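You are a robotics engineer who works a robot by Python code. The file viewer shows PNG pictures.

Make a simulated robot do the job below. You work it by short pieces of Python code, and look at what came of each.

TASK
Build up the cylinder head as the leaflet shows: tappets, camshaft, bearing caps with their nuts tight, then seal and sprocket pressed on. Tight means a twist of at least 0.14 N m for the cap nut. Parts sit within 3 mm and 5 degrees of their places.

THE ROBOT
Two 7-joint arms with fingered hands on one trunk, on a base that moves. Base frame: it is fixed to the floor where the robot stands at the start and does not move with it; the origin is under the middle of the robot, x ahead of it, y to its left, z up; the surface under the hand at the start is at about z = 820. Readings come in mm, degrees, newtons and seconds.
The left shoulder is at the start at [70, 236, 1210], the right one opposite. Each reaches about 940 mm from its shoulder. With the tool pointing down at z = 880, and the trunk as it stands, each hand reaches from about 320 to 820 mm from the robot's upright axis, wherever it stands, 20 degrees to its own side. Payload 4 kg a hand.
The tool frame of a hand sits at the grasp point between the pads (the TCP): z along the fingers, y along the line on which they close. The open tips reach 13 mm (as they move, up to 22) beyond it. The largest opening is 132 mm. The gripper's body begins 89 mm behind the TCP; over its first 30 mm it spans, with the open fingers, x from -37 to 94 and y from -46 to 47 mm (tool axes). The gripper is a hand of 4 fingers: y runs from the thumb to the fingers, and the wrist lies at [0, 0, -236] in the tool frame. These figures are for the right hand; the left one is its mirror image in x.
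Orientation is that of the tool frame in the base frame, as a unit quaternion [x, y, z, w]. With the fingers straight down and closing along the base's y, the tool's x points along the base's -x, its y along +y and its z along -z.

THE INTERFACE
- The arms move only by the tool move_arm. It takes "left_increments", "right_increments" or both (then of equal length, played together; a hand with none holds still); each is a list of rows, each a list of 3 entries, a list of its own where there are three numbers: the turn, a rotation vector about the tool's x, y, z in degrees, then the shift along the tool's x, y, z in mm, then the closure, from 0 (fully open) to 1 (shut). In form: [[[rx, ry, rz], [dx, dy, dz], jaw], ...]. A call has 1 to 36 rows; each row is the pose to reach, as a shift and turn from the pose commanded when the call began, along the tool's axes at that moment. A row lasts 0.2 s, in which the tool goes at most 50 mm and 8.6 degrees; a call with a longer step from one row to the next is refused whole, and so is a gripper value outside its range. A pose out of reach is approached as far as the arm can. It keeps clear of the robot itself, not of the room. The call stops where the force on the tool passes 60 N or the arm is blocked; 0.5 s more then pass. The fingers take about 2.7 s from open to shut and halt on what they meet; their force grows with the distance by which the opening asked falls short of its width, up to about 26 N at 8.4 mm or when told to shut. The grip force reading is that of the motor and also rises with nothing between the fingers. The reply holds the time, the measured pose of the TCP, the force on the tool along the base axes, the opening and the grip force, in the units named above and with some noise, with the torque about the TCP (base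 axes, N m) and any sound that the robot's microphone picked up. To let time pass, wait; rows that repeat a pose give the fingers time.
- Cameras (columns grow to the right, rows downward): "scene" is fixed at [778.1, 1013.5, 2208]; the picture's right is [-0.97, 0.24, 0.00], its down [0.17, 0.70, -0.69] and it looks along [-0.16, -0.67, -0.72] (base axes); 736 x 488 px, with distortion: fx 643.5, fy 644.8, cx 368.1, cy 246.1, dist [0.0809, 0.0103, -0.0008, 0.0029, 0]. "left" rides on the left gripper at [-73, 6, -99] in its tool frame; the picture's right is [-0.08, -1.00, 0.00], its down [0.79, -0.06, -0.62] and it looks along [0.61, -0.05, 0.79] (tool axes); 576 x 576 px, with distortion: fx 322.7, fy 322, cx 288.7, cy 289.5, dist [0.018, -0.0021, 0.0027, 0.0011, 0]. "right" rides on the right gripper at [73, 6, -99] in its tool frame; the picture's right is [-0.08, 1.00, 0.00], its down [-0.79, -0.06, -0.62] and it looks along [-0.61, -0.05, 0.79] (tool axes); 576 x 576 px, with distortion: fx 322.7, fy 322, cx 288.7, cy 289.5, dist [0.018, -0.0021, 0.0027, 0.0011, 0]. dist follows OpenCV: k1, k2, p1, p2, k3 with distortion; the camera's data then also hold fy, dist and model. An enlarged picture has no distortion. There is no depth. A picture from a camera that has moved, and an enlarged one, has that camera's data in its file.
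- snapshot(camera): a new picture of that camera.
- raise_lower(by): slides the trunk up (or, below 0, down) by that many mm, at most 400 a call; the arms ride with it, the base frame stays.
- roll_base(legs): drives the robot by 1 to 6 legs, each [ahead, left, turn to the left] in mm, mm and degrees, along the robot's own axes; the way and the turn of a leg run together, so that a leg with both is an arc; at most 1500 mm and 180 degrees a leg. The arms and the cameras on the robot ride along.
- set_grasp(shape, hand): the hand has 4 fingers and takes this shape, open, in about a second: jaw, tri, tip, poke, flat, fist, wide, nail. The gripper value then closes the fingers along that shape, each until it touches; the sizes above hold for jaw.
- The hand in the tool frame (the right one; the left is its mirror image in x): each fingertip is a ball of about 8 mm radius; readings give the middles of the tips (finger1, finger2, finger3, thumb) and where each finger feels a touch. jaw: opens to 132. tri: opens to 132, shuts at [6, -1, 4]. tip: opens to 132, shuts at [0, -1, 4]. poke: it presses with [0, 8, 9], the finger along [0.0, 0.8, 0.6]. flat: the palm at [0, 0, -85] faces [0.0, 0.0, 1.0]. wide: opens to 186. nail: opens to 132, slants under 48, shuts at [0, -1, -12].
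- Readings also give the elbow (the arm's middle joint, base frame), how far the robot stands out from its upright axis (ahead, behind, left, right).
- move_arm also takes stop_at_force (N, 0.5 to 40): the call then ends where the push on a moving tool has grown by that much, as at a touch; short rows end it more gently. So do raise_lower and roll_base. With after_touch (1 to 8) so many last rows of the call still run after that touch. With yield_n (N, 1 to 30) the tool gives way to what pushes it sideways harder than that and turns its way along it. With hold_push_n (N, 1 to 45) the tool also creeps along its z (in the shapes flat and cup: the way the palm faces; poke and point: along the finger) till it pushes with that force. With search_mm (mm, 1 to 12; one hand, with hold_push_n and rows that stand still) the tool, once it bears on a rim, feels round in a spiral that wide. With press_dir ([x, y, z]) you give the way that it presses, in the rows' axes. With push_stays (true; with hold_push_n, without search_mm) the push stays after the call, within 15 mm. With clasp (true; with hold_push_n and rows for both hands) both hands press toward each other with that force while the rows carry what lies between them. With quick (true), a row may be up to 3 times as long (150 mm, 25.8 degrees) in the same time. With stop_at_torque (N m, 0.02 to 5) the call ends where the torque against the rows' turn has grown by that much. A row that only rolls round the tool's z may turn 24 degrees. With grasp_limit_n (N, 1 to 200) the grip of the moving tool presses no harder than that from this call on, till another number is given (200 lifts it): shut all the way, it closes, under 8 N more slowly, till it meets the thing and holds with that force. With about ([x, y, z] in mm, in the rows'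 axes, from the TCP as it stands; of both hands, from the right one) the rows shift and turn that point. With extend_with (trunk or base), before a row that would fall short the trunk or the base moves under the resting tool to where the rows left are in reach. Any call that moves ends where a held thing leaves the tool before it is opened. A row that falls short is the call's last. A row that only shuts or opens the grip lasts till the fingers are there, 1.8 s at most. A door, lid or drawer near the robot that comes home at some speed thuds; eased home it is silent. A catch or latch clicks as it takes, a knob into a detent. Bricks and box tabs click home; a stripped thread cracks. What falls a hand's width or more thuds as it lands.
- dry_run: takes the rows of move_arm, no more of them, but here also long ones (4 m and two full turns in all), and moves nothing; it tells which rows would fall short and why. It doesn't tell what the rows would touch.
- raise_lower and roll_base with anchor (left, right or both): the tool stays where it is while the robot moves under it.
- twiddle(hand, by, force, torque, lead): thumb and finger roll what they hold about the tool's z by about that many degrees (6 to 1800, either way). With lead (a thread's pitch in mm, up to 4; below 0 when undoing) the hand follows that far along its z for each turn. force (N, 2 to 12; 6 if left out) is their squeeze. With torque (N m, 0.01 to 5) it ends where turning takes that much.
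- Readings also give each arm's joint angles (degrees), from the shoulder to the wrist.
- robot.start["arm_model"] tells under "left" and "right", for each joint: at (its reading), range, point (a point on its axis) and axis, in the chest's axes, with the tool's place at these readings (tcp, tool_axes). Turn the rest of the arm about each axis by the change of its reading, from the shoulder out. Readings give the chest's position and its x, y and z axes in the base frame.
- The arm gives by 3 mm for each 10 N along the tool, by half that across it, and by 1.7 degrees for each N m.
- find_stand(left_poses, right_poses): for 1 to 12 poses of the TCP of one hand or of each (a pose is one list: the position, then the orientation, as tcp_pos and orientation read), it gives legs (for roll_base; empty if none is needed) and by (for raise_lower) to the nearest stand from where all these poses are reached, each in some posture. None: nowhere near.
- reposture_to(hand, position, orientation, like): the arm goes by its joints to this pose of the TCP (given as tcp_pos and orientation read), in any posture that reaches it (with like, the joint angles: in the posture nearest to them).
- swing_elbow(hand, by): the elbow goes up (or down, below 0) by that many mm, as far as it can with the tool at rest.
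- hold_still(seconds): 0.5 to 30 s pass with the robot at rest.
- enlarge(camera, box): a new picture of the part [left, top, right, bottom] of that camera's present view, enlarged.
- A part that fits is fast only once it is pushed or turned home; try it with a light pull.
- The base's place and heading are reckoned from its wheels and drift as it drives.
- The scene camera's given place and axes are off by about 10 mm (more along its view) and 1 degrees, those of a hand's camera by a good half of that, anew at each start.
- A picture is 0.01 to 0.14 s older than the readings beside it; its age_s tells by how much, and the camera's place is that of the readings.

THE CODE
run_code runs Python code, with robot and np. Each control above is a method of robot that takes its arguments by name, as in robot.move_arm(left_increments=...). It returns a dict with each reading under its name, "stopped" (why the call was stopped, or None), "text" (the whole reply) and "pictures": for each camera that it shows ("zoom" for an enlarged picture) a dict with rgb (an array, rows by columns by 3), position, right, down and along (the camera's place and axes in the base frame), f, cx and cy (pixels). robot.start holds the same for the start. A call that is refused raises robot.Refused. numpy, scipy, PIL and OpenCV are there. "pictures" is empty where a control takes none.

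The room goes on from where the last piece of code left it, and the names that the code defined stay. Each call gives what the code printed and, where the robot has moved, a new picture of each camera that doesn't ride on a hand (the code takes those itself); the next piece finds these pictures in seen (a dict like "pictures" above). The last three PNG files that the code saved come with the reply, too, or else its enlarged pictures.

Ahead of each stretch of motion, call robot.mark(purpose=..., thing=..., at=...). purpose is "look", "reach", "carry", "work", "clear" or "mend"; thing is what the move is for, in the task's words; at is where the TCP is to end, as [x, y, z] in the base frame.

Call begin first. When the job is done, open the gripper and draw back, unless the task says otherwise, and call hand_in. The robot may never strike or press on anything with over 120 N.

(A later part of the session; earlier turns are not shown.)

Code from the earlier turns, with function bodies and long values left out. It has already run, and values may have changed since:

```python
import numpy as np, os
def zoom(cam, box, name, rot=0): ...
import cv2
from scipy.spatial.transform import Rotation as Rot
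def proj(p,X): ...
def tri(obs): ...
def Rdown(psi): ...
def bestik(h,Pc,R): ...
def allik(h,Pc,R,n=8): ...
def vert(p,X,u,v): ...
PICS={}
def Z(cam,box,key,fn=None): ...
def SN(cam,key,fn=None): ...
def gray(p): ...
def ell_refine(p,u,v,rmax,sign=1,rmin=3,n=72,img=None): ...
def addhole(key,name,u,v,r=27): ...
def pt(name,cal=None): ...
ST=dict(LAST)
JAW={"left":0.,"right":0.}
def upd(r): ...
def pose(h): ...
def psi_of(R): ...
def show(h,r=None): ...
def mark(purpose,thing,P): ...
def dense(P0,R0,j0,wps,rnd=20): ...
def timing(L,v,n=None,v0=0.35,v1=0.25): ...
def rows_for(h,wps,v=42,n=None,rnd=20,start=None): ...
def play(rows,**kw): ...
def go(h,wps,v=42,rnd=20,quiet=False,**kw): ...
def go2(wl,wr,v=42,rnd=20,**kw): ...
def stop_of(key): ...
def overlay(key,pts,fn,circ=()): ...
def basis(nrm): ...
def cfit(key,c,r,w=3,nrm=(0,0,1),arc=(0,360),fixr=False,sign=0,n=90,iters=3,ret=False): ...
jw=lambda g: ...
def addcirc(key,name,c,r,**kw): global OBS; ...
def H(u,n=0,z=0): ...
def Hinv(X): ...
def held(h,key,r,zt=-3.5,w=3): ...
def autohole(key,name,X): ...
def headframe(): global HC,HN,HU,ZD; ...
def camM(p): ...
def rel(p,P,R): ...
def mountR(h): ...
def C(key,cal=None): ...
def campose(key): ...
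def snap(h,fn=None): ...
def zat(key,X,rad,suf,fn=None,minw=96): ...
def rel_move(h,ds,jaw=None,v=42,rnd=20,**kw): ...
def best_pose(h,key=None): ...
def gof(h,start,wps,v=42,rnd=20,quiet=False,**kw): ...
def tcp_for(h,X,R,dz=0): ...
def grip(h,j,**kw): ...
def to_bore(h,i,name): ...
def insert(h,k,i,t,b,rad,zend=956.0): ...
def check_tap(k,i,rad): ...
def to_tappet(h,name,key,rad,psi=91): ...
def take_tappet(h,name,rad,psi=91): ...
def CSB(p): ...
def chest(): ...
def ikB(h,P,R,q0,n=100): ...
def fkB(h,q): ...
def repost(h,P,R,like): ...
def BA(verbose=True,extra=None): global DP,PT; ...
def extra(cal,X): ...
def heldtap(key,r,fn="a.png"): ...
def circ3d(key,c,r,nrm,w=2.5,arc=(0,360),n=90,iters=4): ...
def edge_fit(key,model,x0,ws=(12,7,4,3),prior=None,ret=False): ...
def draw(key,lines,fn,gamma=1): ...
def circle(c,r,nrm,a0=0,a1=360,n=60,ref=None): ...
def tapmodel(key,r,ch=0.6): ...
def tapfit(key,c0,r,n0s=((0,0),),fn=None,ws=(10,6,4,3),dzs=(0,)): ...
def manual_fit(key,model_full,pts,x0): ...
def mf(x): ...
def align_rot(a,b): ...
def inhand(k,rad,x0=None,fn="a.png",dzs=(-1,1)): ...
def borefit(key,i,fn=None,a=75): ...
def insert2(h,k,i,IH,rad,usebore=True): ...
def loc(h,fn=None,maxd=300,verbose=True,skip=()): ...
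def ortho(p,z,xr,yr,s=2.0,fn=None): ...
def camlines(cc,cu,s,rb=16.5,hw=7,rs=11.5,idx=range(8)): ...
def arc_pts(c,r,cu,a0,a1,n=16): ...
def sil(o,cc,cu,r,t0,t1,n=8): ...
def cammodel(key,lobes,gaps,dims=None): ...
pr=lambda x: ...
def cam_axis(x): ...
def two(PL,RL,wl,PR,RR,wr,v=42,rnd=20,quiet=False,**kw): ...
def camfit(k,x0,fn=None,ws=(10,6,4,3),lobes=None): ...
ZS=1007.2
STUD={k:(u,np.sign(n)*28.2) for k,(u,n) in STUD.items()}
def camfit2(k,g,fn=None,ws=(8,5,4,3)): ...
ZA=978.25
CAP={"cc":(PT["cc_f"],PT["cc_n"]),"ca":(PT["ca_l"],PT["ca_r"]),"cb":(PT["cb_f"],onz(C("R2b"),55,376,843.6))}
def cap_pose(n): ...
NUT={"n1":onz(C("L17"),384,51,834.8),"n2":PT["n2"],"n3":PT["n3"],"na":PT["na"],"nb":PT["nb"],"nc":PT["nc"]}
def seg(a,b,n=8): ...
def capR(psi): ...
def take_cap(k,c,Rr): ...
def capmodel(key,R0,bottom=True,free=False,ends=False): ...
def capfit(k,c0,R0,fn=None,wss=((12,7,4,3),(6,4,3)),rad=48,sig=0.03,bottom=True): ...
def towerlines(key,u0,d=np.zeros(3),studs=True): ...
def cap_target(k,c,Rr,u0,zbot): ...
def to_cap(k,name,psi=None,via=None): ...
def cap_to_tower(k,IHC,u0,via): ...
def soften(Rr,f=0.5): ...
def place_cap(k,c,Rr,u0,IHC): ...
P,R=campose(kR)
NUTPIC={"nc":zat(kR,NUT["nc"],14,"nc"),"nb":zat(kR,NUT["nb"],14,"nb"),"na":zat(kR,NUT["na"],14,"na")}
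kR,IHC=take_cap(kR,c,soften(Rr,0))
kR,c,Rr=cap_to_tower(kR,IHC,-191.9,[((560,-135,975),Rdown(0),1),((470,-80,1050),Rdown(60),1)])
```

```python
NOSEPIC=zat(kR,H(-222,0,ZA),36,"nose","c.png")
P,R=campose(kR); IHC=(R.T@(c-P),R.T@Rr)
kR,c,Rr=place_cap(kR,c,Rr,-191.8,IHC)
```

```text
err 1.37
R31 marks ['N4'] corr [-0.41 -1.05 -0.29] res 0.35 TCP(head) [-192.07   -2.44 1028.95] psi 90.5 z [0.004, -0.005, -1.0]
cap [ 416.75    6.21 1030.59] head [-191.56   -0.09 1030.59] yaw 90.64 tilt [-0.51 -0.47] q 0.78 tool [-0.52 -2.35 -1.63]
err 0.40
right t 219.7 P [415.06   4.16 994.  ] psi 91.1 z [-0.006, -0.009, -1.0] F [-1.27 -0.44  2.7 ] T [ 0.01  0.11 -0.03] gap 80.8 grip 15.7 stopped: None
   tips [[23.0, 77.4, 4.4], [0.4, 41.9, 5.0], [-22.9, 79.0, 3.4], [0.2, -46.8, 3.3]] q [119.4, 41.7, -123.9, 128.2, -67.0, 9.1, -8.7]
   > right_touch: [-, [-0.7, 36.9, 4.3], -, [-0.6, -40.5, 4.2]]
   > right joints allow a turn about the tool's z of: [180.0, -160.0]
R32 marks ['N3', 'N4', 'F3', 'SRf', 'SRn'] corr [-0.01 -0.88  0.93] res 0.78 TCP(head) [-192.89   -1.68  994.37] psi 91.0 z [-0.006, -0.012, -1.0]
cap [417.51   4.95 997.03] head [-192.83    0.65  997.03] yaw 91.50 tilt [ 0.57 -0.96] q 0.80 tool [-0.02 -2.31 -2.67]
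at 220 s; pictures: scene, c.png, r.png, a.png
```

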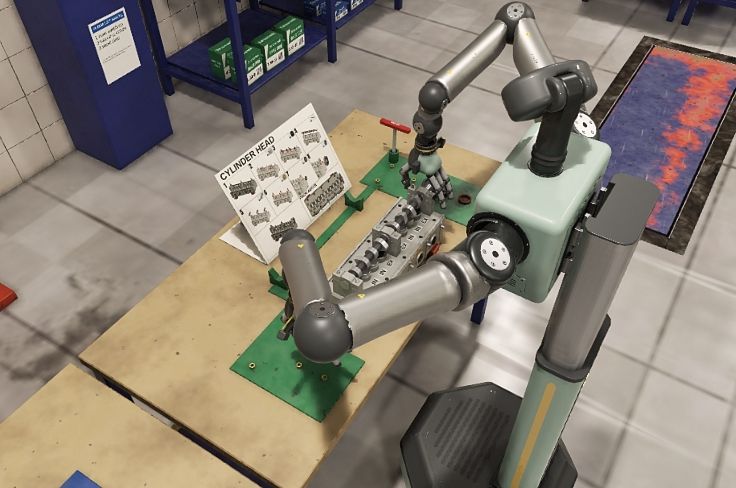

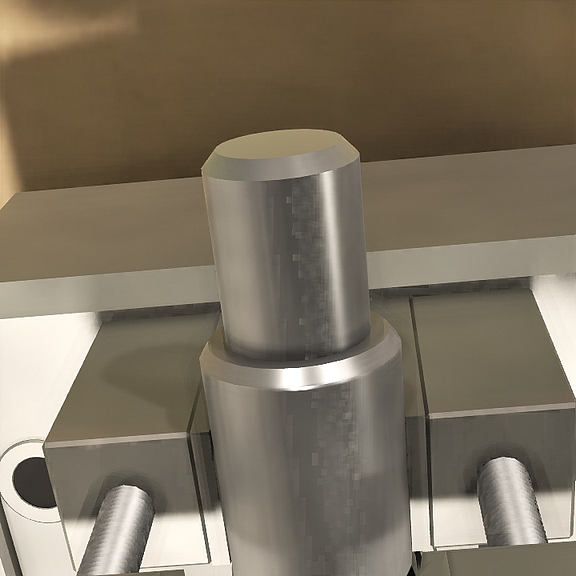

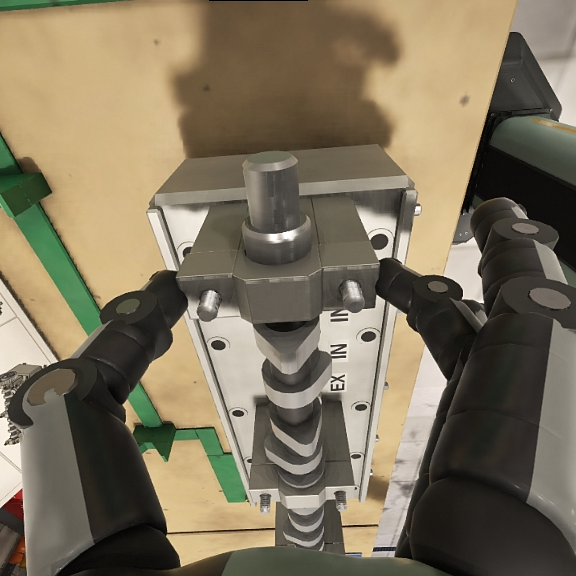

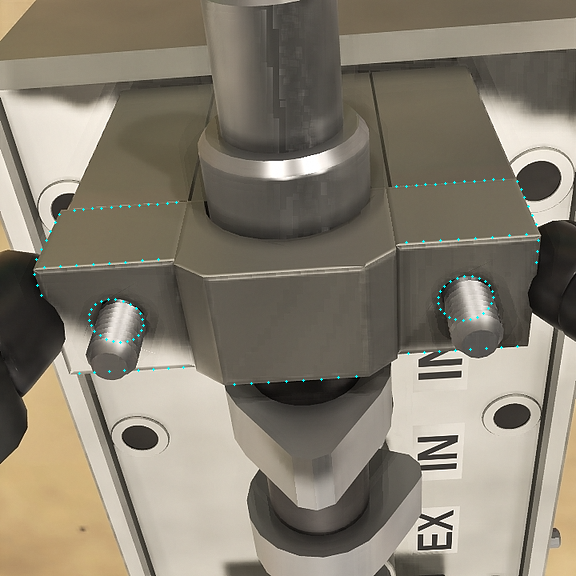

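```python
P,R=campose(kR); mark("clear","bearing cap",P+[0,0,60]); grip("right",jw(94))
kR=loc("right",verbose=False)
def hexpts(c,af,ang,n=5,frac=0.7):
    L=[]
    for i in range(6):
        a=np.radians(ang+60*i); nrm=np.array([np.cos(a),np.sin(a),0]); t=np.array([-np.sin(a),np.cos(a),0]); hl=af/2*np.tan(np.pi/6)*frac
        L.append(seg(c+af/2*nrm-hl*t,c+af/2*nrm+hl*t,n))
    return L
def nutfit(key,c0,fn=None,span=3.0):
    """flat-lying nut: returns top centre and the direction of a flat's normal (deg)"""
    p=C(key); im=np.asarray(PICS[key]["rgb"]).astype(np.float32)
    mask=cv2.GaussianBlur(((im[...,0]>im[...,1]*1.02)&(im[...,1]>im[...,2]*1.35)).astype(np.float32),(0,0),1.2)
    o=p["position"]; G=np.stack(np.meshgrid(np.arange(-14,14,.25),np.arange(-14,14,.25),indexing="ij"),-1).reshape(-1,2)
    best=None
    # silhouette of the prism on the top plane
    X=np.c_[G+c0[:2],np.full(len(G),c0[2])]; uv=proj(p,X).astype(np.float32); M=cv2.remap(mask,uv[:,0].reshape(112,112).copy(),uv[:,1].reshape(112,112).copy(),cv2.INTER_LINEAR)
    from scipy.spatial import ConvexHull
    def poly(x):
        a=np.radians(x[2]+30+60*np.arange(6)); top=np.c_[x[0]+7.5*np.cos(a),x[1]+7.5*np.sin(a),np.full(6,c0[2])]; bot=top-[0,0,10]
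        b2=o+(bot-o)*((c0[2]-o[2])/(bot[:,2]-o[2]))[:,None]; Pq=np.r_[top,b2][:,:2]; return Pq[ConvexHull(Pq).vertices]
    def cost(x):
        Pq=poly(x); E=np.roll(Pq,-1,0)-Pq; Nn=np.c_[E[:,1],-E[:,0]]/np.linalg.norm(E,axis=1)[:,None]
        d=((X[:,None,:2]-Pq[None])*Nn[None]).sum(2).max(1); ins=1/(1+np.exp(np.clip(d/.12,-30,30))); w=(np.hypot(X[:,0]-x[0],X[:,1]-x[1])>4.7)
        return (((ins-M.ravel())**2)*w).sum()
    from scipy.optimize import minimize
    cm=(X[:,:2]*M.ravel()[:,None]).sum(0)/M.sum(); sh=(o[:2]-c0[:2])*5/(o[2]-c0[2]); cm=cm-sh
    rs=[minimize(cost,[cm[0],cm[1],a],method="Nelder-Mead",options=dict(xatol=.03,fatol=.2,initial_simplex=np.array([cm[0],cm[1],a])+np.r_[np.zeros((1,3)),np.diag([.6,.6,8])])) for a in(0,20,40)]
    s=min(rs,key=lambda s:s.fun); c=np.r_[s.x[:2],c0[2]]; ang=s.x[2]%60
    if fn: draw(key,hexpts(c,13,ang,frac=1)+[circle(c,4.2,(0,0,1),n=20)],fn)
    print("nut",c,"flat normal %.1f"%ang,"cost %.0f"%s.fun); return c,ang
ZN=834.8; NA={}
kL=snap("left")
for n,fn in(("n3","a.png"),("n2","b.png"),("n1","c.png")):
    kk=zat(kL,NUT[n],16,n,minw=64); NUT[n],NA[n]=nutfit(kk,np.r_[NUT[n][:2],ZN],fn)
for n in("nc","nb","na"): _,NA[n]=nutfit("R2c",np.r_[NUT[n][:2],ZN]); nutfit(NUTPIC[n],np.r_[NUT[n][:2],ZN])
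mark("reach","cap nut",NUT["n3"])
r=upd(robot.set_grasp(shape="nail",hand="left")); JAW["left"]=0.; show("left",r)
```

```text
nut [356.22 574.92 834.8 ] flat normal 2.9 cost 301
nut [430.54 580.33 834.8 ] flat normal 43.3 cost 289
nut [528.03 646.28 834.8 ] flat normal 36.0 cost 925
nut [ 548.7  -195.33  834.8 ] flat normal 8.1 cost 513
nut [ 548.75 -194.8   834.8 ] flat normal 7.4 cost 717
nut [ 645.7  -127.74  834.8 ] flat normal 26.2 cost 837
nut [ 646.07 -127.    834.8 ] flat normal 25.5 cost 1231
nut [ 650.08 -222.09  834.8 ] flat normal 52.3 cost 907
nut [ 653.83 -224.34  834.8 ] flat normal 53.0 cost 988
left t 222.1 P [400.16 575.98 955.5 ] psi 90.8 z [0.003, 0.001, -1.0] F [ 0.13  0.71 -0.4 ] T [ 0.01  0.01 -0.02] gap 131.6 grip 0.0 stopped: None
   tips [[-23.0, 103.0, -12.2], [0.1, 73.3, 6.6], [22.9, 102.4, -12.3], [-0.3, -73.9, 4.9]] q [119.0, 69.5, -129.8, 123.3, -74.2, 1.3, -39.3]
at 222 s; pictures: scene, a.png, b.png, c.png
```

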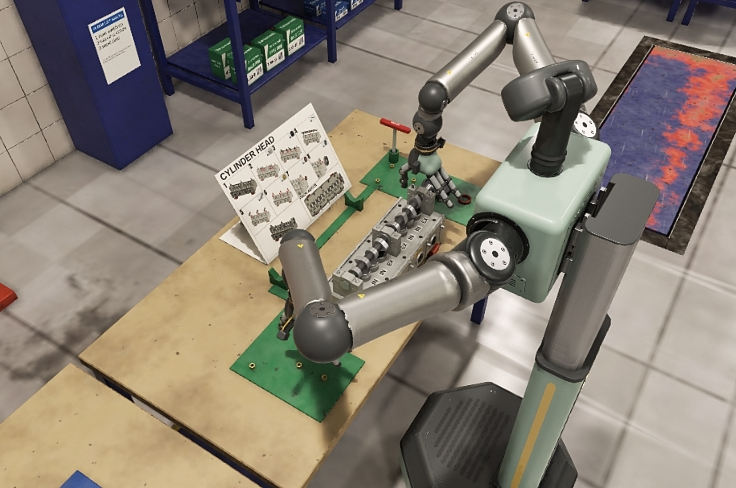

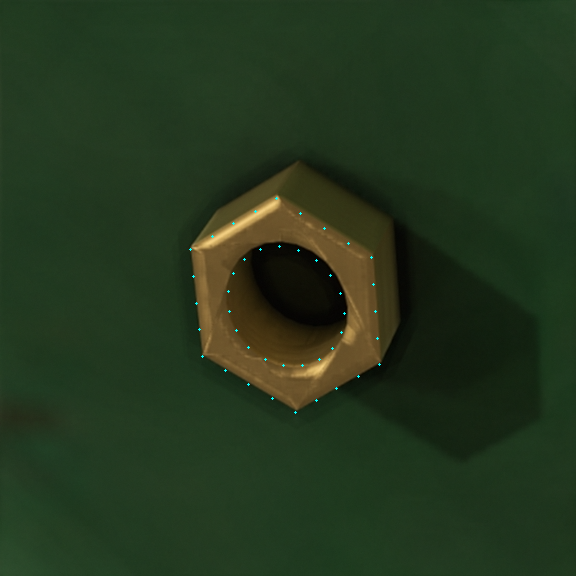

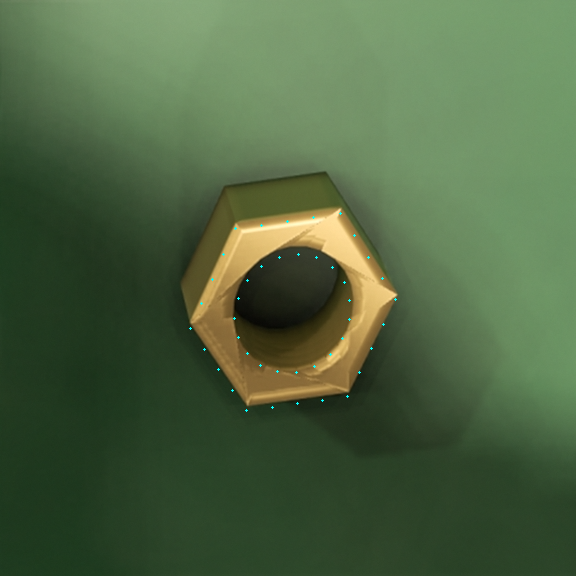

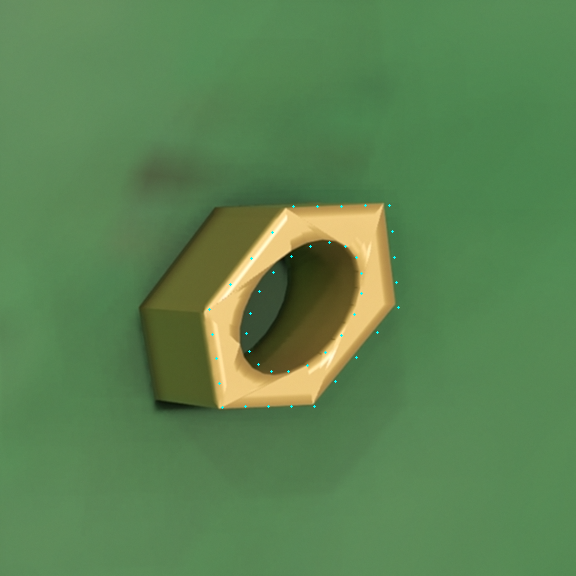

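```python
Rg=Rdown(92.9); T=tcp_for("left",NUT["n3"],Rg,22)
r=gof("left",best_pose("left",kL),[(T+[8,0,45],Rg,jw(50)),(T,Rg,jw(24))],v=12,rnd=20)
r=grip("left",jw(24)); show("left",r)
kL=snap("left","l.png"); P,R=campose(kL); kk=zat(kL,P+[0,0,-5],35,"f"); tips=P+np.array(ST["left_fingertips"])@R.T; cp=C(kL)["position"]
overlay(kk,[tips[1],tips[3],P],"a.png",[(tips[1],8.5,tips[1]-cp),(tips[3],8.5,tips[3]-cp)])
z=zoom("scene",[280,320,380,410],"b.png")
```

```text
left t 224.9 P [353.44 574.09 856.8 ] psi 93.0 z [0.003, 0.001, -1.0] F [0.28 0.   0.4 ] T [-0.01  0.02 -0.04] gap 26.1 grip 7.8 stopped: None
   tips [[-22.6, 102.1, -12.2], [-0.5, 19.3, -11.6], [22.5, 100.8, -9.9], [0.3, -24.1, -14.3]] q [97.8, 73.1, -125.4, 123.7, -64.9, -13.4, -40.7]
   > left joints allow a turn about the tool's z of: [130.0, -210.0]
left t 225.3 P [353.52 574.02 856.9 ] psi 93.0 z [0.003, 0.001, -1.0] F [-0.42 -0.15  0.8 ] T [-0.01  0.05 -0.02] gap 24.3 grip 0.0 stopped: None
   tips [[-22.6, 102.1, -12.2], [-0.5, 19.3, -11.6], [22.2, 100.0, -9.9], [-0.2, -21.3, -13.3]] q [97.8, 73.1, -125.4, 123.8, -64.9, -13.4, -40.7]
   > left joints allow a turn about the tool's z of: [130.0, -210.0]
at 225 s; pictures: scene, l.png, a.png, b.png
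```

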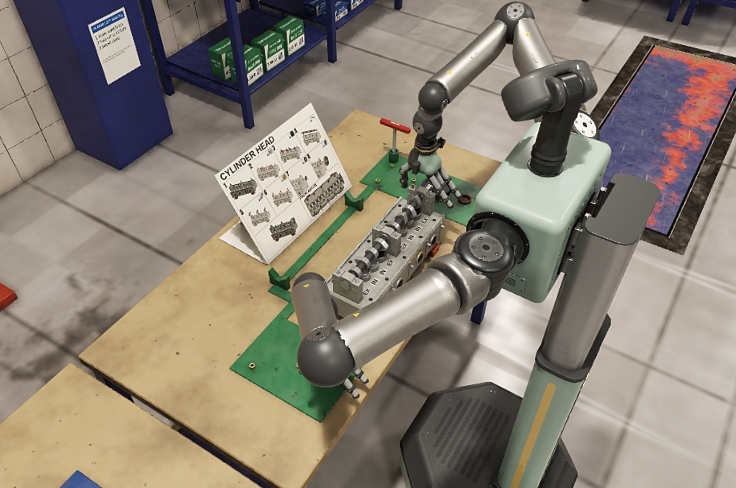

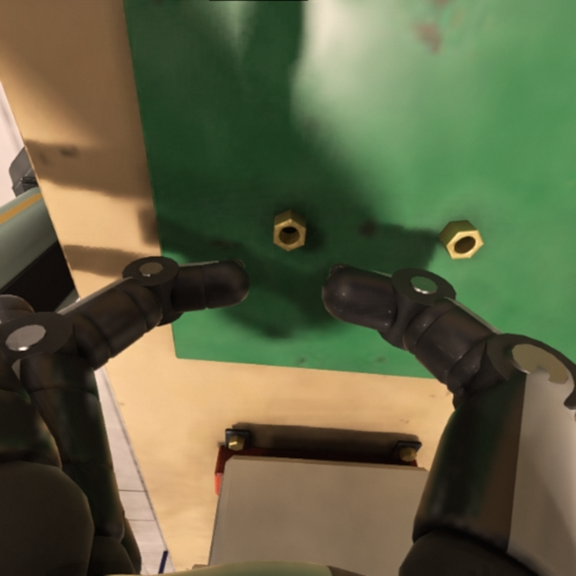

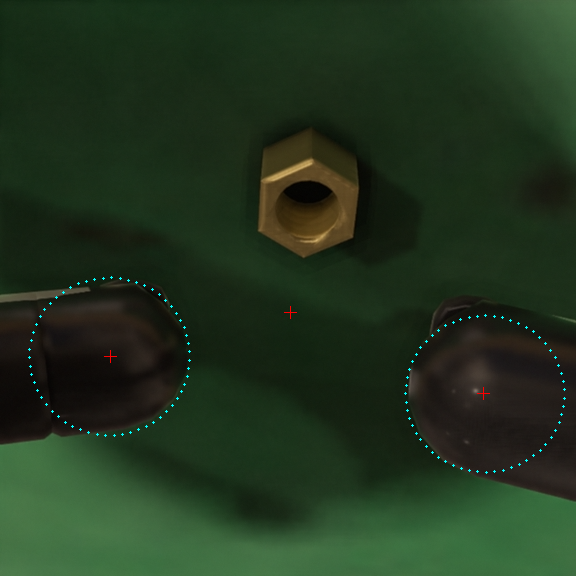

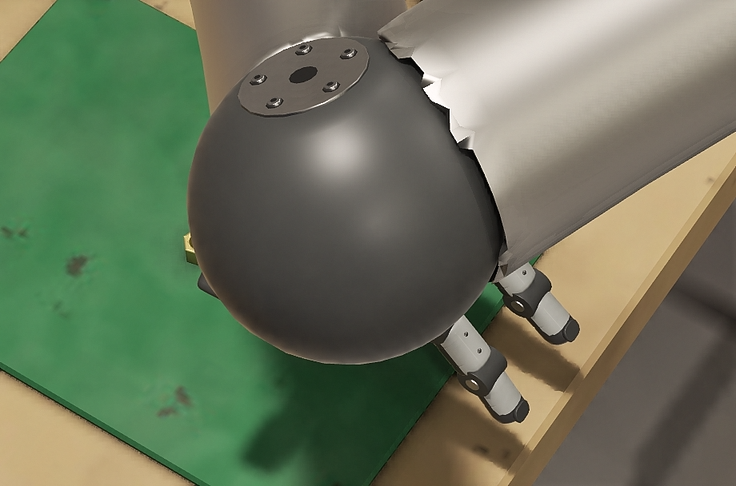

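```python
NAILC={"left":np.array([0.0,-1.0]),"right":np.array([0.3,-1.0])}
ZM=824.7
def pick_nut(h,k,name,psi0):
    kk=zat(k,NUT[name],16,name,minw=64); c,ang=nutfit(kk,np.r_[NUT[name][:2],ZN])
    psi=ang-90+60*np.round((psi0-(ang-90))/60); Rg=Rdown(psi); P,R=campose(k)
    T=c-Rg@np.r_[NAILC[h],0]; T[2]=ZM+0.5
    gof(h,(P,R),[((T[0],T[1],max(P[2]-12,838)),Rg,None),(T,Rg,None)],v=14,rnd=5,quiet=True)
    j=JAW[h]
    r=play({h:[[[0,0,0],[0,0,0],j]]*4},hold_push_n=3); show(h,r)
    return psi
psi=pick_nut("left",kL,"n3",92.9)
kL=snap("left","l.png"); P,R=campose(kL); kk=zat(kL,P+[0,0,8],28,"f","a.png")
```

```text
nut [356.51 576.01 834.8 ] flat normal 3.6 cost 283
left t 228.0 P [356.02 576.6  820.6 ] psi 93.5 z [0.003, 0.001, -1.0] F [ 0.86 -0.55  1.1 ] T [-0.    0.01 -0.03] gap 24.3 grip 0.1 stopped: None
   tips [[-22.7, 103.5, -12.2], [-0.8, 20.1, -10.5], [22.2, 100.0, -9.9], [0.5, -22.0, -12.7]] q [89.8, 71.4, -123.1, 119.3, -60.1, -15.9, -43.4]
   > left_touch: [-, [-1.1, 20.3, -2.3], -, [1.0, -21.7, -2.8]]
   > left joints allow a turn about the tool's z of: [130.0, -210.0]
at 228 s; pictures: scene, l.png, a.png
```

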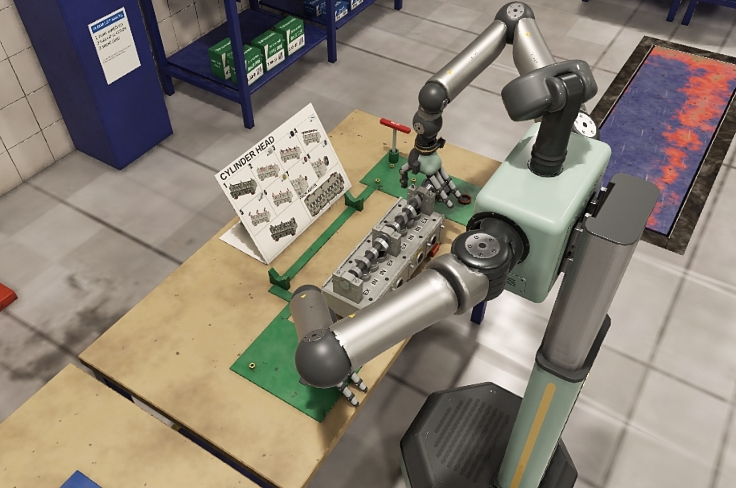

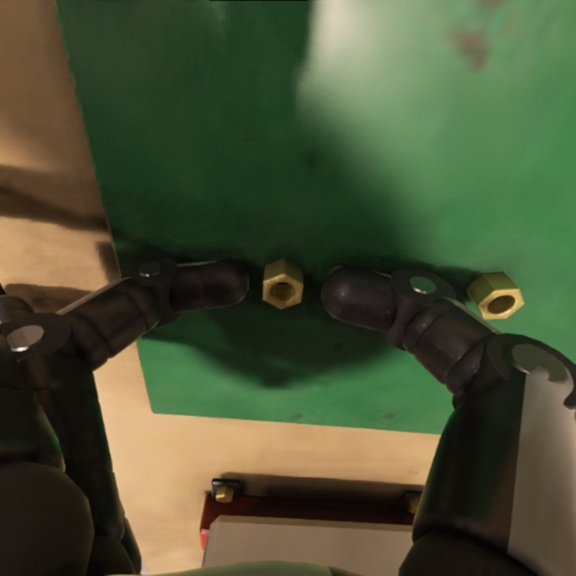

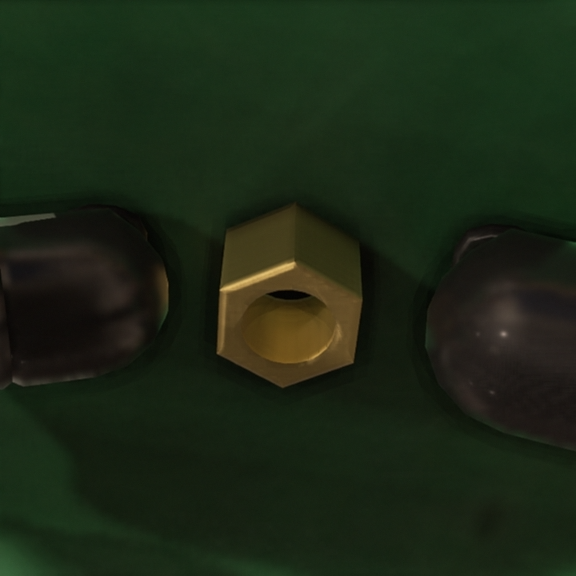

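```python
r=play({"left":[[[0,0,0],[0,0,0],1.0]]},grasp_limit_n=5,hold_push_n=3); show("left",r)
mark("carry","cap nut",H(191.9,-28.2,1004))
r=play({"left":[[[0,0,0],[0,0,-8*i],1.0] for i in(1,2,3)]}); show("left",r)
kL=snap("left","l.png"); P,R=campose(kL); kk=zat(kL,P+[0,0,8],22,"f","a.png")
```

```text
left t 229.1 P [356.67 576.26 820.6 ] psi 93.5 z [0.001, 0.002, -1.0] F [-0.49 -0.08  2.9 ] T [0.02 0.02 0.01] gap 13.7 grip 5.0 stopped: None
   tips [[-23.3, 100.5, -11.2], [-0.6, 13.5, -11.1], [23.6, 99.1, -9.5], [0.0, -15.7, -13.1]] q [89.7, 71.3, -123.1, 119.2, -60.0, -15.9, -43.4]
   > left_touch: [-, [0.0, 9.0, -8.7], -, [-0.3, -12.0, -9.1]]
   > left joints allow a turn about the tool's z of: [130.0, -210.0]
left t 230.1 P [356.17 576.6  843.9 ] psi 93.4 z [0.002, -0.001, -1.0] F [-0.28  0.14  0.4 ] T [-0.03  0.01  0.  ] gap 12.2 grip 2.9 stopped: None
   tips [[-22.2, 90.6, -1.9], [-0.3, 13.4, -10.7], [22.2, 89.6, -3.5], [0.0, -15.7, -13.1]] q [92.2, 73.1, -121.5, 121.8, -64.0, -14.6, -42.0]
   > left_touch: [-, [1.2, 8.0, -10.2], -, [0.3, -8.1, -14.0]]
   > left joints allow a turn about the tool's z of: [130.0, -210.0]
at 230 s; pictures: scene, l.png, a.png
```

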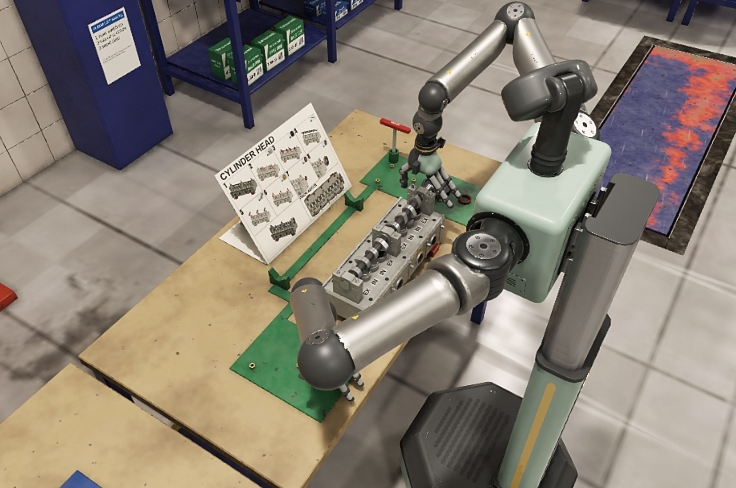

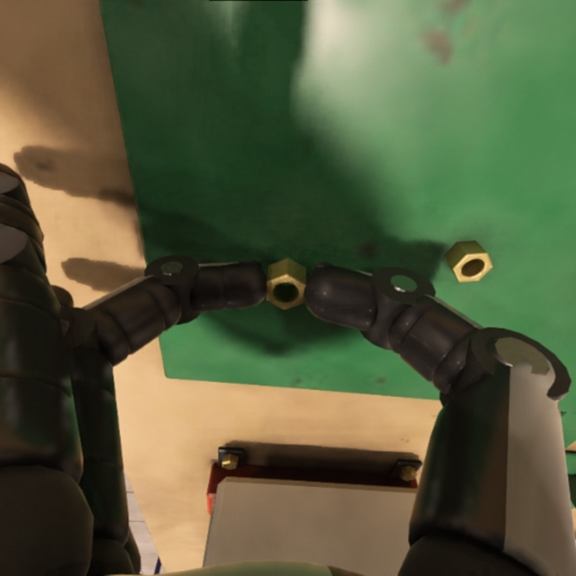

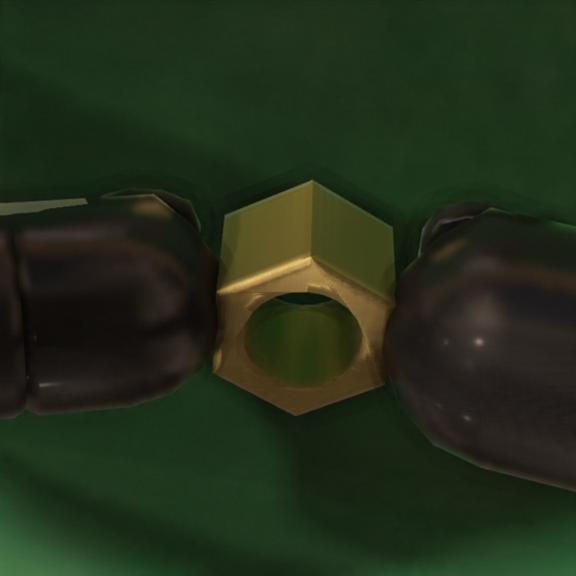

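```python
def nutmodel(key,R0):
    o=C(key)["position"]
    def m(x):
        Rr=Rot.from_rotvec(x[3:6]).as_matrix()@R0; v=Rr.T@(o-x[:3]); L=[]   # R0 cols: flat normal, -, up
        cs=[np.array([7.5*np.cos(a),7.5*np.sin(a),0]) for a in np.radians(30+60*np.arange(7))]
        vis=[(np.array([np.cos(a),np.sin(a),0])@(v-6.5*np.array([np.cos(a),np.sin(a),0])))>8 for a in np.radians(60+60*np.arange(6))] if "vis" not in m.__dict__ else m.vis
        m.vis=vis
        for i in range(6):
            a,b=cs[i],cs[i+1]; side=i in(2,5)
            if side: continue
            A,Bq=a+(b-a)*.15,a+(b-a)*.85
            if vis[i]: L.append(seg(A-[0,0,9.8],Bq-[0,0,9.8],8)); L.append(seg(A*.975,Bq*.975,4))
            else: L.append(seg(A-[0,0,.15],Bq-[0,0,.15],8))
            if vis[i] and not vis[(i-1)%6]: L.append(seg(a-[0,0,4],a-[0,0,9],6))
            if vis[i] and not vis[(i+1)%6]: L.append(seg(b-[0,0,4],b-[0,0,9],6))
        return [x[:3]+l@Rr.T for l in L]
    return m
def heldnut(k,fn=None,x0=None,ws=((16,10,6,4),(8,5,4))):
    h=PICS[k]["cam"]; P,R=campose(k)
    R0=np.array([R[:,1],R[:,0],-R[:,2]]).T if x0 is None else R@x0[1]
    c0=P+R@(np.r_[NAILC[h],-12.7] if x0 is None else x0[0])
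    kk=zat(k,c0-5*R0[:,2],16,"n",minw=64); m=nutmodel(kk,R0); out=[]
    def prior(x): return np.r_[x[3:5]/0.06,((R.T@(x[:3]-P))[2]-(R.T@(c0-P))[2])/0.25]
    for w in ws:
        for d in ([(0,0)] if x0 is not None else [(0,0),(.8,0),(-.8,0),(0,.8),(0,-.8)]):
            out.append(edge_fit(kk,m,np.r_[c0+R@np.r_[d,0],0,0,0],ws=tuple(2*v for v in w),prior=prior))
    x,q=max(out,key=lambda t:t[1]); x,q=edge_fit(kk,m,x,ws=(5,4),prior=prior); Rr=Rot.from_rotvec(x[3:6]).as_matrix()@R0
    if fn: draw(kk,m(x),fn,.8)
    print("nut top(head)",Hinv(x[:3]),"bottom",Hinv(x[:3]-10*Rr[:,2]),"tilt",np.degrees(Rr[:2,2]),"q %.2f"%q,"tool",R.T@(x[:3]-P))
    return (R.T@(x[:3]-P),R.T@Rr)
IHN=heldnut(kL,"a.png")
```

```text
nut top(head) [379.89 -50.73 859.07] bottom [379.7  -50.52 849.07] tilt [-1.24  1.06] q 0.88 tool [ -1.01  -0.79 -15.26]
at 230 s; pictures: a.png
```

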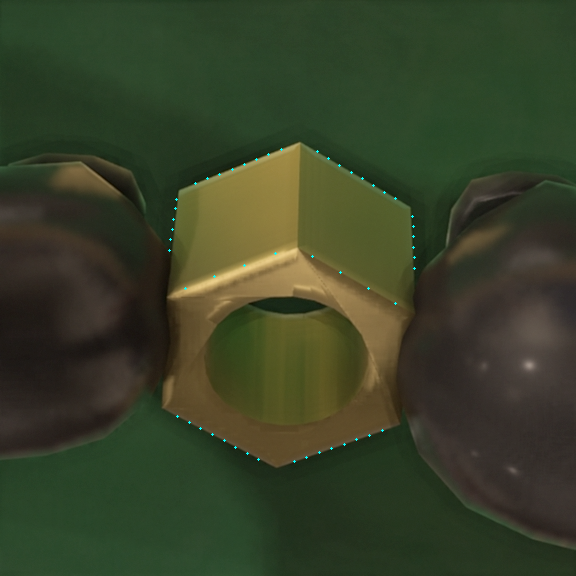

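```python
def stud(n): return H(*STUD[n],ZS)
def nut_to_stud(h,k,IHN,sn,psi,via):
    Rp=Rdown(psi); P,R=best_pose(h,k); b=IHN[0]-10*IHN[1][:,2]
    T=stud(sn)+[0,0,6]-Rp@b; mark("carry","cap nut",T-[0,0,8])
    gof(h,(P,R),via+[(T+[0,0,28],Rp,1),(T,Rp,1)],rnd=30)
    k=loc(h,"l.png"); I=heldnut(k,"a.png",x0=IHN); return k,I
P,R=pose("left")
kL,IHN=nut_to_stud("left",kL,IHN,"SLn",1,[(P+[3,-5,50],Rdown(85),1),((378,440,1035),Rdown(10),1)])
kk=zat(kL,stud("SLn"),22,"s"); overlay(kk,[],"b.png",[(stud("SLn"),2.78,(0,0,1)),(stud("SLn")-[0,0,10.5],4.3,(0,0,1))])
```

```text
left t 233.8 P [ 381.27  389.99 1008.7 ] psi 1.1 z [0.003, -0.001, -1.0] F [ 0.72 -0.98  0.2 ] T [ 0.   -0.01  0.  ] gap 12.2 grip 2.8 stopped: None
   tips [[-23.9, 93.6, -4.1], [-0.3, 13.4, -10.7], [22.2, 89.6, -3.5], [0.0, -15.7, -13.1]] q [117.8, 41.7, -116.8, 134.8, -70.2, 8.8, -89.7]
   > left_touch: [-, [1.6, 7.2, -10.8], -, [1.6, -7.6, -12.9]]
   > left joints allow a turn about the tool's z of: [80.0, -260.0]
L64 marks ['N1', 'SLf'] corr [-1.64  0.66 -0.65] res 1.04 TCP(head) [ 193.31  -29.85 1009.21] psi 1.3 z [0.004, -0.002, -1.0]
nut top(head) [ 192.48  -29.32 1023.97] bottom [ 192.37  -29.41 1013.97] tilt [0.51 0.63] q 0.81 tool [ -0.58  -0.87 -14.76]
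at 234 s; pictures: scene, l.png, a.png, b.png
```

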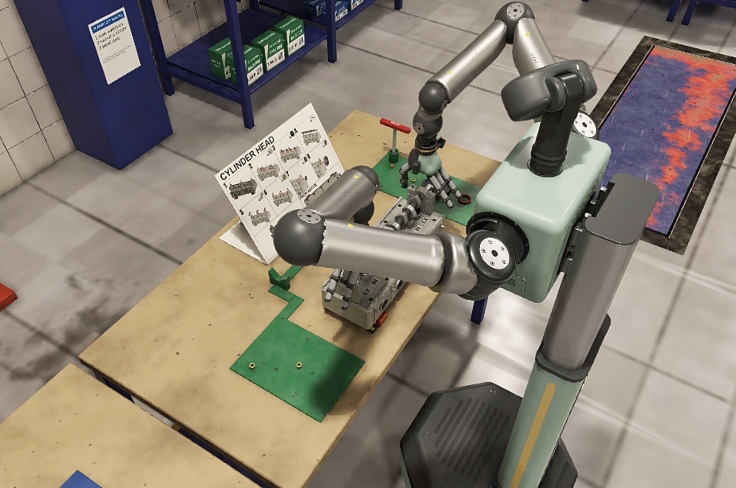

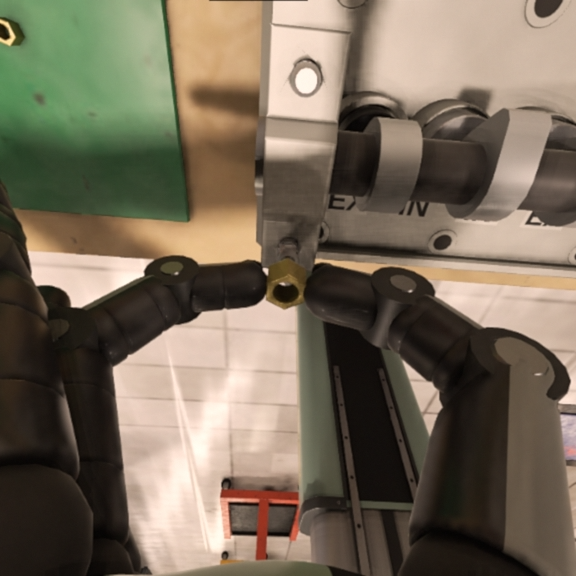

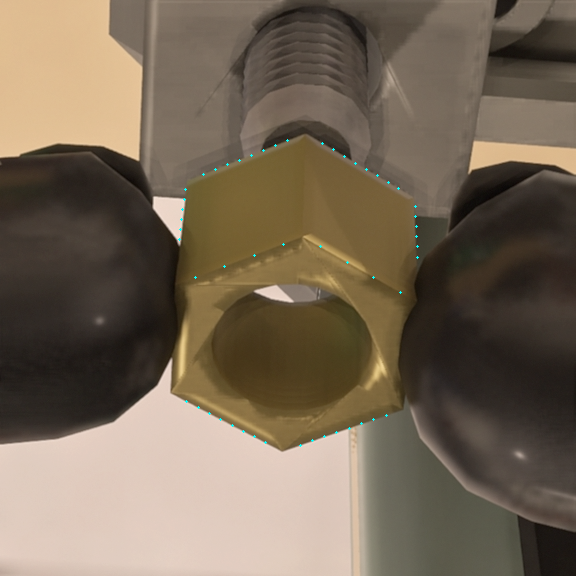

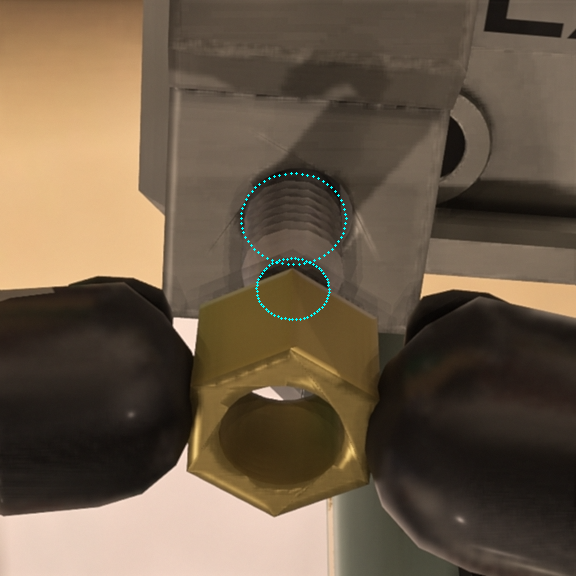

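```python
def nut_err(k,I,sn):
    P,R=campose(k); b=P+R@(I[0]-8*I[1][:,2]); d=stud(sn)-b; gap=-d[2]-2; d[2]=0; print("err",d,"gap %.1f"%gap); return d,gap
d,gap=nut_err(kL,IHN,"SLn"); P,R=campose(kL)
r=gof("left",(P,R),[(P+d+[0,0,-3],R,1),(P+d+[0,0,-gap-5.5],R,1)],v=2.2,rnd=1,stop_at_force=1.5)
kL=loc("left"); IHN=heldnut(kL,"a.png",x0=IHN); kk=zat(kL,stud("SLn"),22,"s","b.png")
```

```text
err [ 1.2  -0.47  0.  ] gap 6.8
left t 235.9 P [381.97 390.99 998.1 ] psi 1.1 z [0.003, -0.003, -1.0] F [ 1.14 -0.69 -0.6 ] T [ 0.04  0.01 -0.02] gap 12.1 grip 2.7 stopped: stopped in row 8 (left hand): the force on the tool changed by as much as was asked; the commanded pose now lies on the row's line, as far along as the tool got
   tips [[-23.9, 93.6, -4.1], [-0.3, 13.4, -10.7], [22.2, 89.6, -3.5], [0.0, -15.7, -13.1]] q [116.4, 41.4, -117.4, 134.1, -69.7, 7.3, -90.2]
   > left_touch: [-, [1.1, 6.4, -11.0], -, [-0.3, -7.8, -12.0]]
   > left joints allow a turn about the tool's z of: [80.0, -260.0]
   > stopped in row 8 (left hand): the force on the tool changed by as much as was asked; the commanded pose now lies on the row's line, as far along as the tool got
L65 marks ['N1', 'SLf'] corr [-0.25  0.21  0.37] res 0.75 TCP(head) [192.94 -27.85 999.48] psi 1.2 z [0.006, -0.002, -1.0]
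nut top(head) [ 191.84  -27.15 1013.79] bottom [ 192.25  -26.98 1003.8 ] tilt [-0.9 -2.4] q 0.87 tool [ -0.77  -1.14 -14.31]
at 236 s; pictures: scene, a.png, b.png
```

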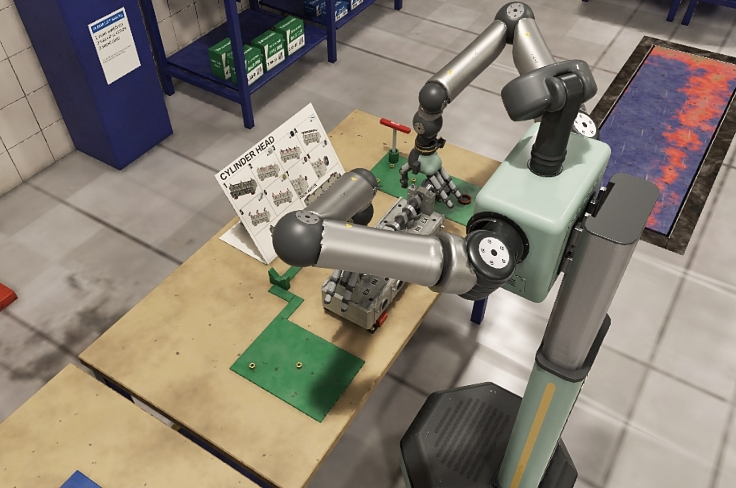

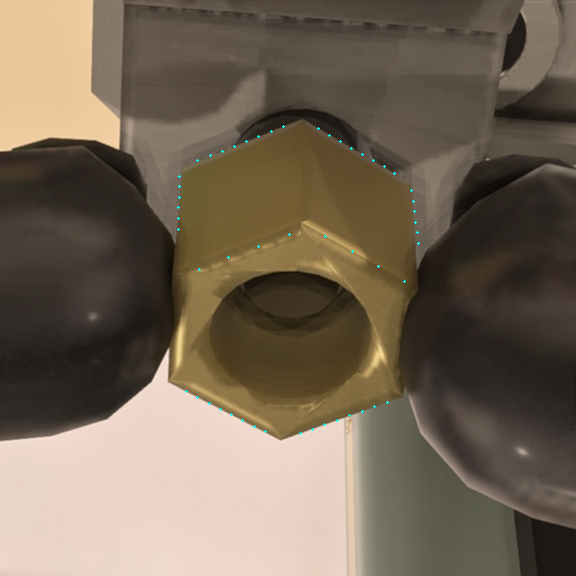

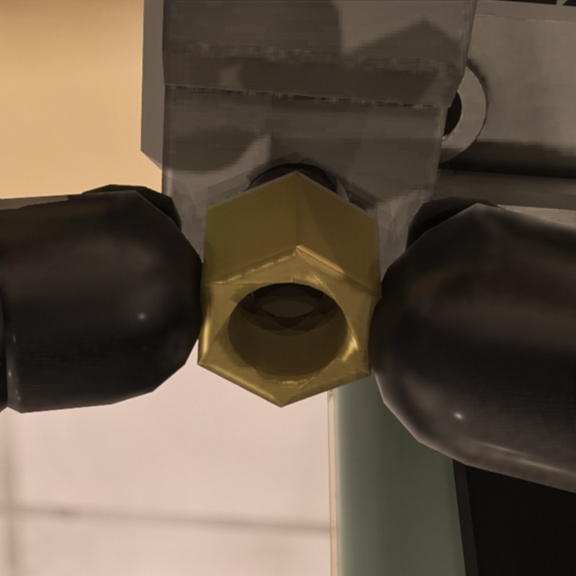

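```python
mark("work","cap nut",stud("SLn")-[0,0,15])
r=upd(robot.twiddle(hand="left",by=360,force=6,torque=0.2,lead=1.25)); show("left",r)
kL=loc("left","l.png"); kk=zat(kL,stud("SLn"),18,"s","b.png",minw=64)
```

```text
left t 264.1 P [382.62 389.94 999.2 ] psi 1.2 z [-0.001, -0.003, -1.0] F [-0.43  0.56  0.  ] T [-0.    0.04 -0.02] gap 20.0 grip 0.1 stopped: None
   tips [[-22.7, 103.4, -12.0], [-0.1, 17.1, -10.8], [23.5, 100.1, -9.9], [-0.3, -20.3, -13.3]] q [101.3, 45.1, -99.3, 133.2, -83.4, 4.9, -91.8]
   > fingers rolled: 360.0
   > strokes: 3
L66 marks ['N1', 'SLf'] corr [-0.24  0.3   0.32] res 0.68 TCP(head) [193.6  -28.67 999.  ] psi 1.2 z [-0.002, -0.003, -1.0]
at 264 s; pictures: scene, l.png, b.png
```

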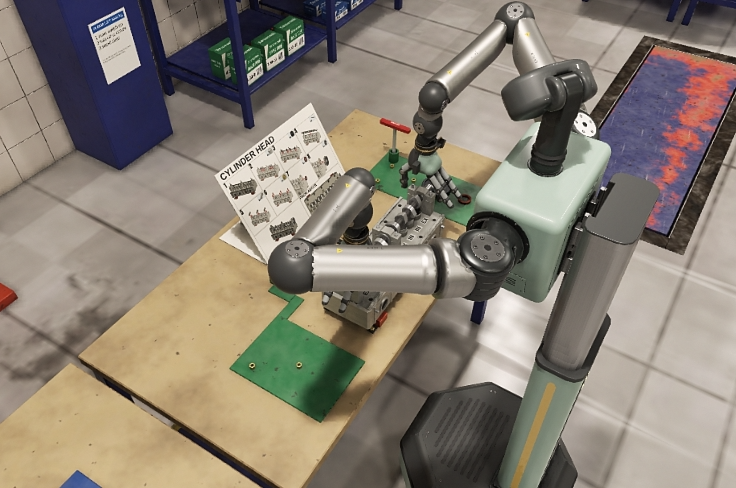

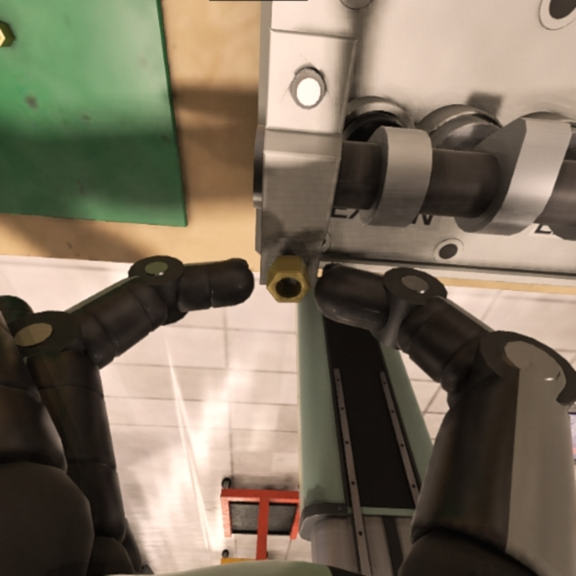

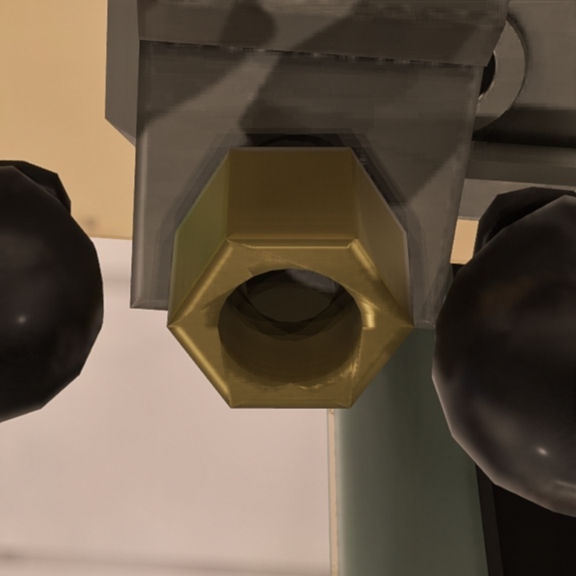

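```python
print(r["text"])
def nut_on_stud(k,sn,fn=None,z0s=None):
    h=PICS[k]["cam"]; S=stud(sn); kk=zat(k,S,17,"s",minw=64); p=C(kk)
    im=np.asarray(PICS[kk]["rgb"]).astype(np.float32); im=cv2.GaussianBlur(im,(0,0),1.5)
    M=cv2.resize(((im[...,1]>im[...,2]*1.55)&(im[...,0]>im[...,1]*0.95)&(im[...,0]>22)).astype(np.float32),(288,288),interpolation=cv2.INTER_AREA)
    def render(x):
        a=np.radians(x[3]+30+60*np.arange(6)); top=np.c_[S[0]+x[0]+7.45*np.cos(a),S[1]+x[1]+7.45*np.sin(a),np.full(6,x[2])]
        uv=proj(p,np.r_[top,top-[0,0,10]]); hull=cv2.convexHull((uv*8).astype(np.int32)); A=np.zeros((576,576),np.uint8); cv2.fillConvexPoly(A,hull,255,cv2.LINE_AA,3)
        W=np.full((576,576),255,np.uint8); cv2.fillConvexPoly(W,(proj(p,circle(top.mean(0),5,(0,0,1),n=20))*8).astype(np.int32),0,8,3)
        return cv2.resize(A,(288,288),interpolation=cv2.INTER_AREA)/255.,cv2.resize(W,(288,288),interpolation=cv2.INTER_AREA)/255.
    o=p["position"]-S; o[2]=0; o/=np.linalg.norm(o); sd=np.array([-o[1],o[0]])
    full=lambda y:np.r_[y[0]*sd,y[1],y[2]]
    def cost(y): A,W=render(full(y)); return (((A-M)**2)*W).sum()
    from scipy.optimize import minimize
    g=[(cost([0,z,a]),z,a) for z in np.arange(1005,1018,1.0) for a in range(0,60,10)]; _,z,a=min(g)
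    s=minimize(cost,[0,z,a],method="Nelder-Mead",options=dict(xatol=.02,fatol=.5,initial_simplex=np.array([0,z,a])+np.r_[np.zeros((1,3)),np.diag([.4,.5,5])]))
    x=full(s.x); c=np.r_[S[:2]+x[:2],x[2]]
    if fn: draw(kk,hexpts(c,13,x[3],frac=1)+hexpts(c-[0,0,10],13,x[3],frac=1),fn,.8)
    print(sn,"nut top z %.2f flat %.1f side %.2f cost %.0f"%(x[2],x[3]%60,s.x[0],s.fun)); return x[2],x[3]%60
nut_on_stud(kL,"SLn","a.png")
```

```text
time: 264.1
left_tcp_pos: [546.3, -2.9, 999.2]
left_orientation: [0.38, 0.925, -0.001, -0.001]
left_contact_force: [0.1, 0.7, 0.0]
left_mean force: [0.07, -0.52, -0.13]
left_ft_torque: [0.03, 0.03, -0.02]
left_finger_gap: 20.0
left_grip_force: 0.1
left_shape: nail
left_fingertips: [[-22.7, 103.4, -12.0], [-0.1, 17.1, -10.8], [23.5, 100.1, -9.9], [-0.3, -20.3, -13.3]]
left_joint angles: [101.3, 45.1, -99.3, 133.2, -83.4, 4.9, -91.8]
left_elbow: [705.9, 232.4, 1341.6]
right_tcp_pos: [292.7, -295.4, 994.6]
right_orientation: [-0.385, 0.923, 0.001, -0.004]
right_contact_force: [-0.1, 0.8, -0.2]
right_mean force: [0.17, -0.04, 0.06]
right_ft_torque: [-0.01, 0.01, 0.03]
right_finger_gap: 94.6
right_grip_force: 0.1
right_shape: tip
right_fingertips: [[23.0, 102.0, -11.8], [-0.2, 55.2, 5.2], [-23.0, 101.2, -11.5], [-0.3, -56.8, 3.4]]
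right_joint angles: [119.3, 41.7, -123.9, 128.4, -66.9, 8.8, -8.5]
right_elbow: [53.7, -397.3, 1416.4]
trunk travel left (down, up): [-774.0, 166.0]
robot x, y, heading: [140.6, 146.8, -45.4]
stands out: [496.0, 288.0, 531.0, 527.0]
chest position: [146.1, 143.1, 1294.7]
chest axes: [[0.7043, -0.7098, -0.0033], [0.7099, 0.7043, 0.0], [0.0023, -0.0023, 1.0]]
fingers rolled: 360.0
strokes: 3
SLn nut top z 1010.87 flat 5.6 side -0.08 cost 424
at 264 s; pictures: a.png
```

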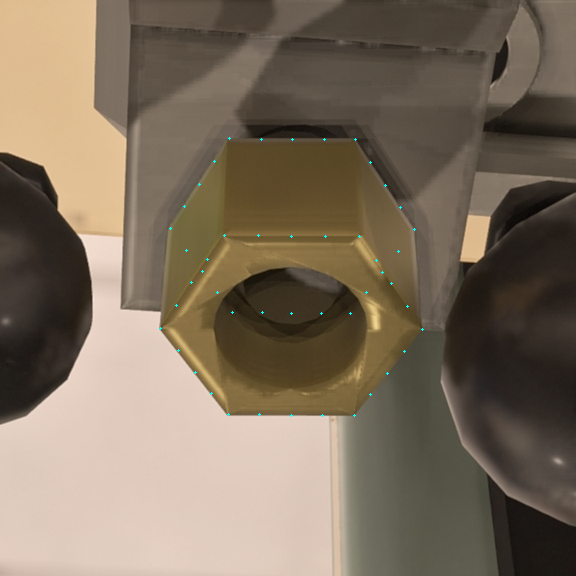

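```python
P,R=campose(kL); T=stud("SLn")-R@np.r_[NAILC["left"],0]; T[2]=1010.9-14.6
gof("left",(P,R),[(T,R,jw(20))],v=4,quiet=True)
kL=loc("left"); t0=ST["time"]
r=upd(robot.twiddle(hand="left",by=720,force=6,lead=1.25)); show("left",r); print(ST["time"]-t0)
kL=loc("left","l.png"); nut_on_stud(kL,"SLn","a.png")
```

```text
L67 marks ['N1', 'SLf'] corr [-0.03  0.09 -0.02] res 0.31 TCP(head) [193.08 -27.47 996.19] psi 1.1 z [-0.003, -0.003, -1.0]
left t 315.8 P [382.33 390.08 997.1 ] psi 0.3 z [-0.003, 0.001, -1.0] F [0.49 0.22 0.3 ] T [-0.    0.01  0.02] gap 16.6 grip 0.1 stopped: None
   tips [[-23.2, 101.6, -11.9], [-0.8, 15.9, -10.2], [23.3, 102.1, -12.0], [-0.3, -19.0, -12.6]] q [100.6, 44.7, -99.0, 133.0, -83.9, 4.4, -92.4]
   > fingers rolled: 720.0
   > strokes: 5
49.60000000000002
L68 marks ['N1', 'SLf'] corr [-0.5   0.6  -0.44] res 0.67 TCP(head) [192.99 -28.43 997.54] psi 0.3 z [-0.001, 0.001, -1.0]
SLn nut top z 1008.48 flat 6.2 side 0.02 cost 354
at 316 s; pictures: scene, l.png, a.png
```

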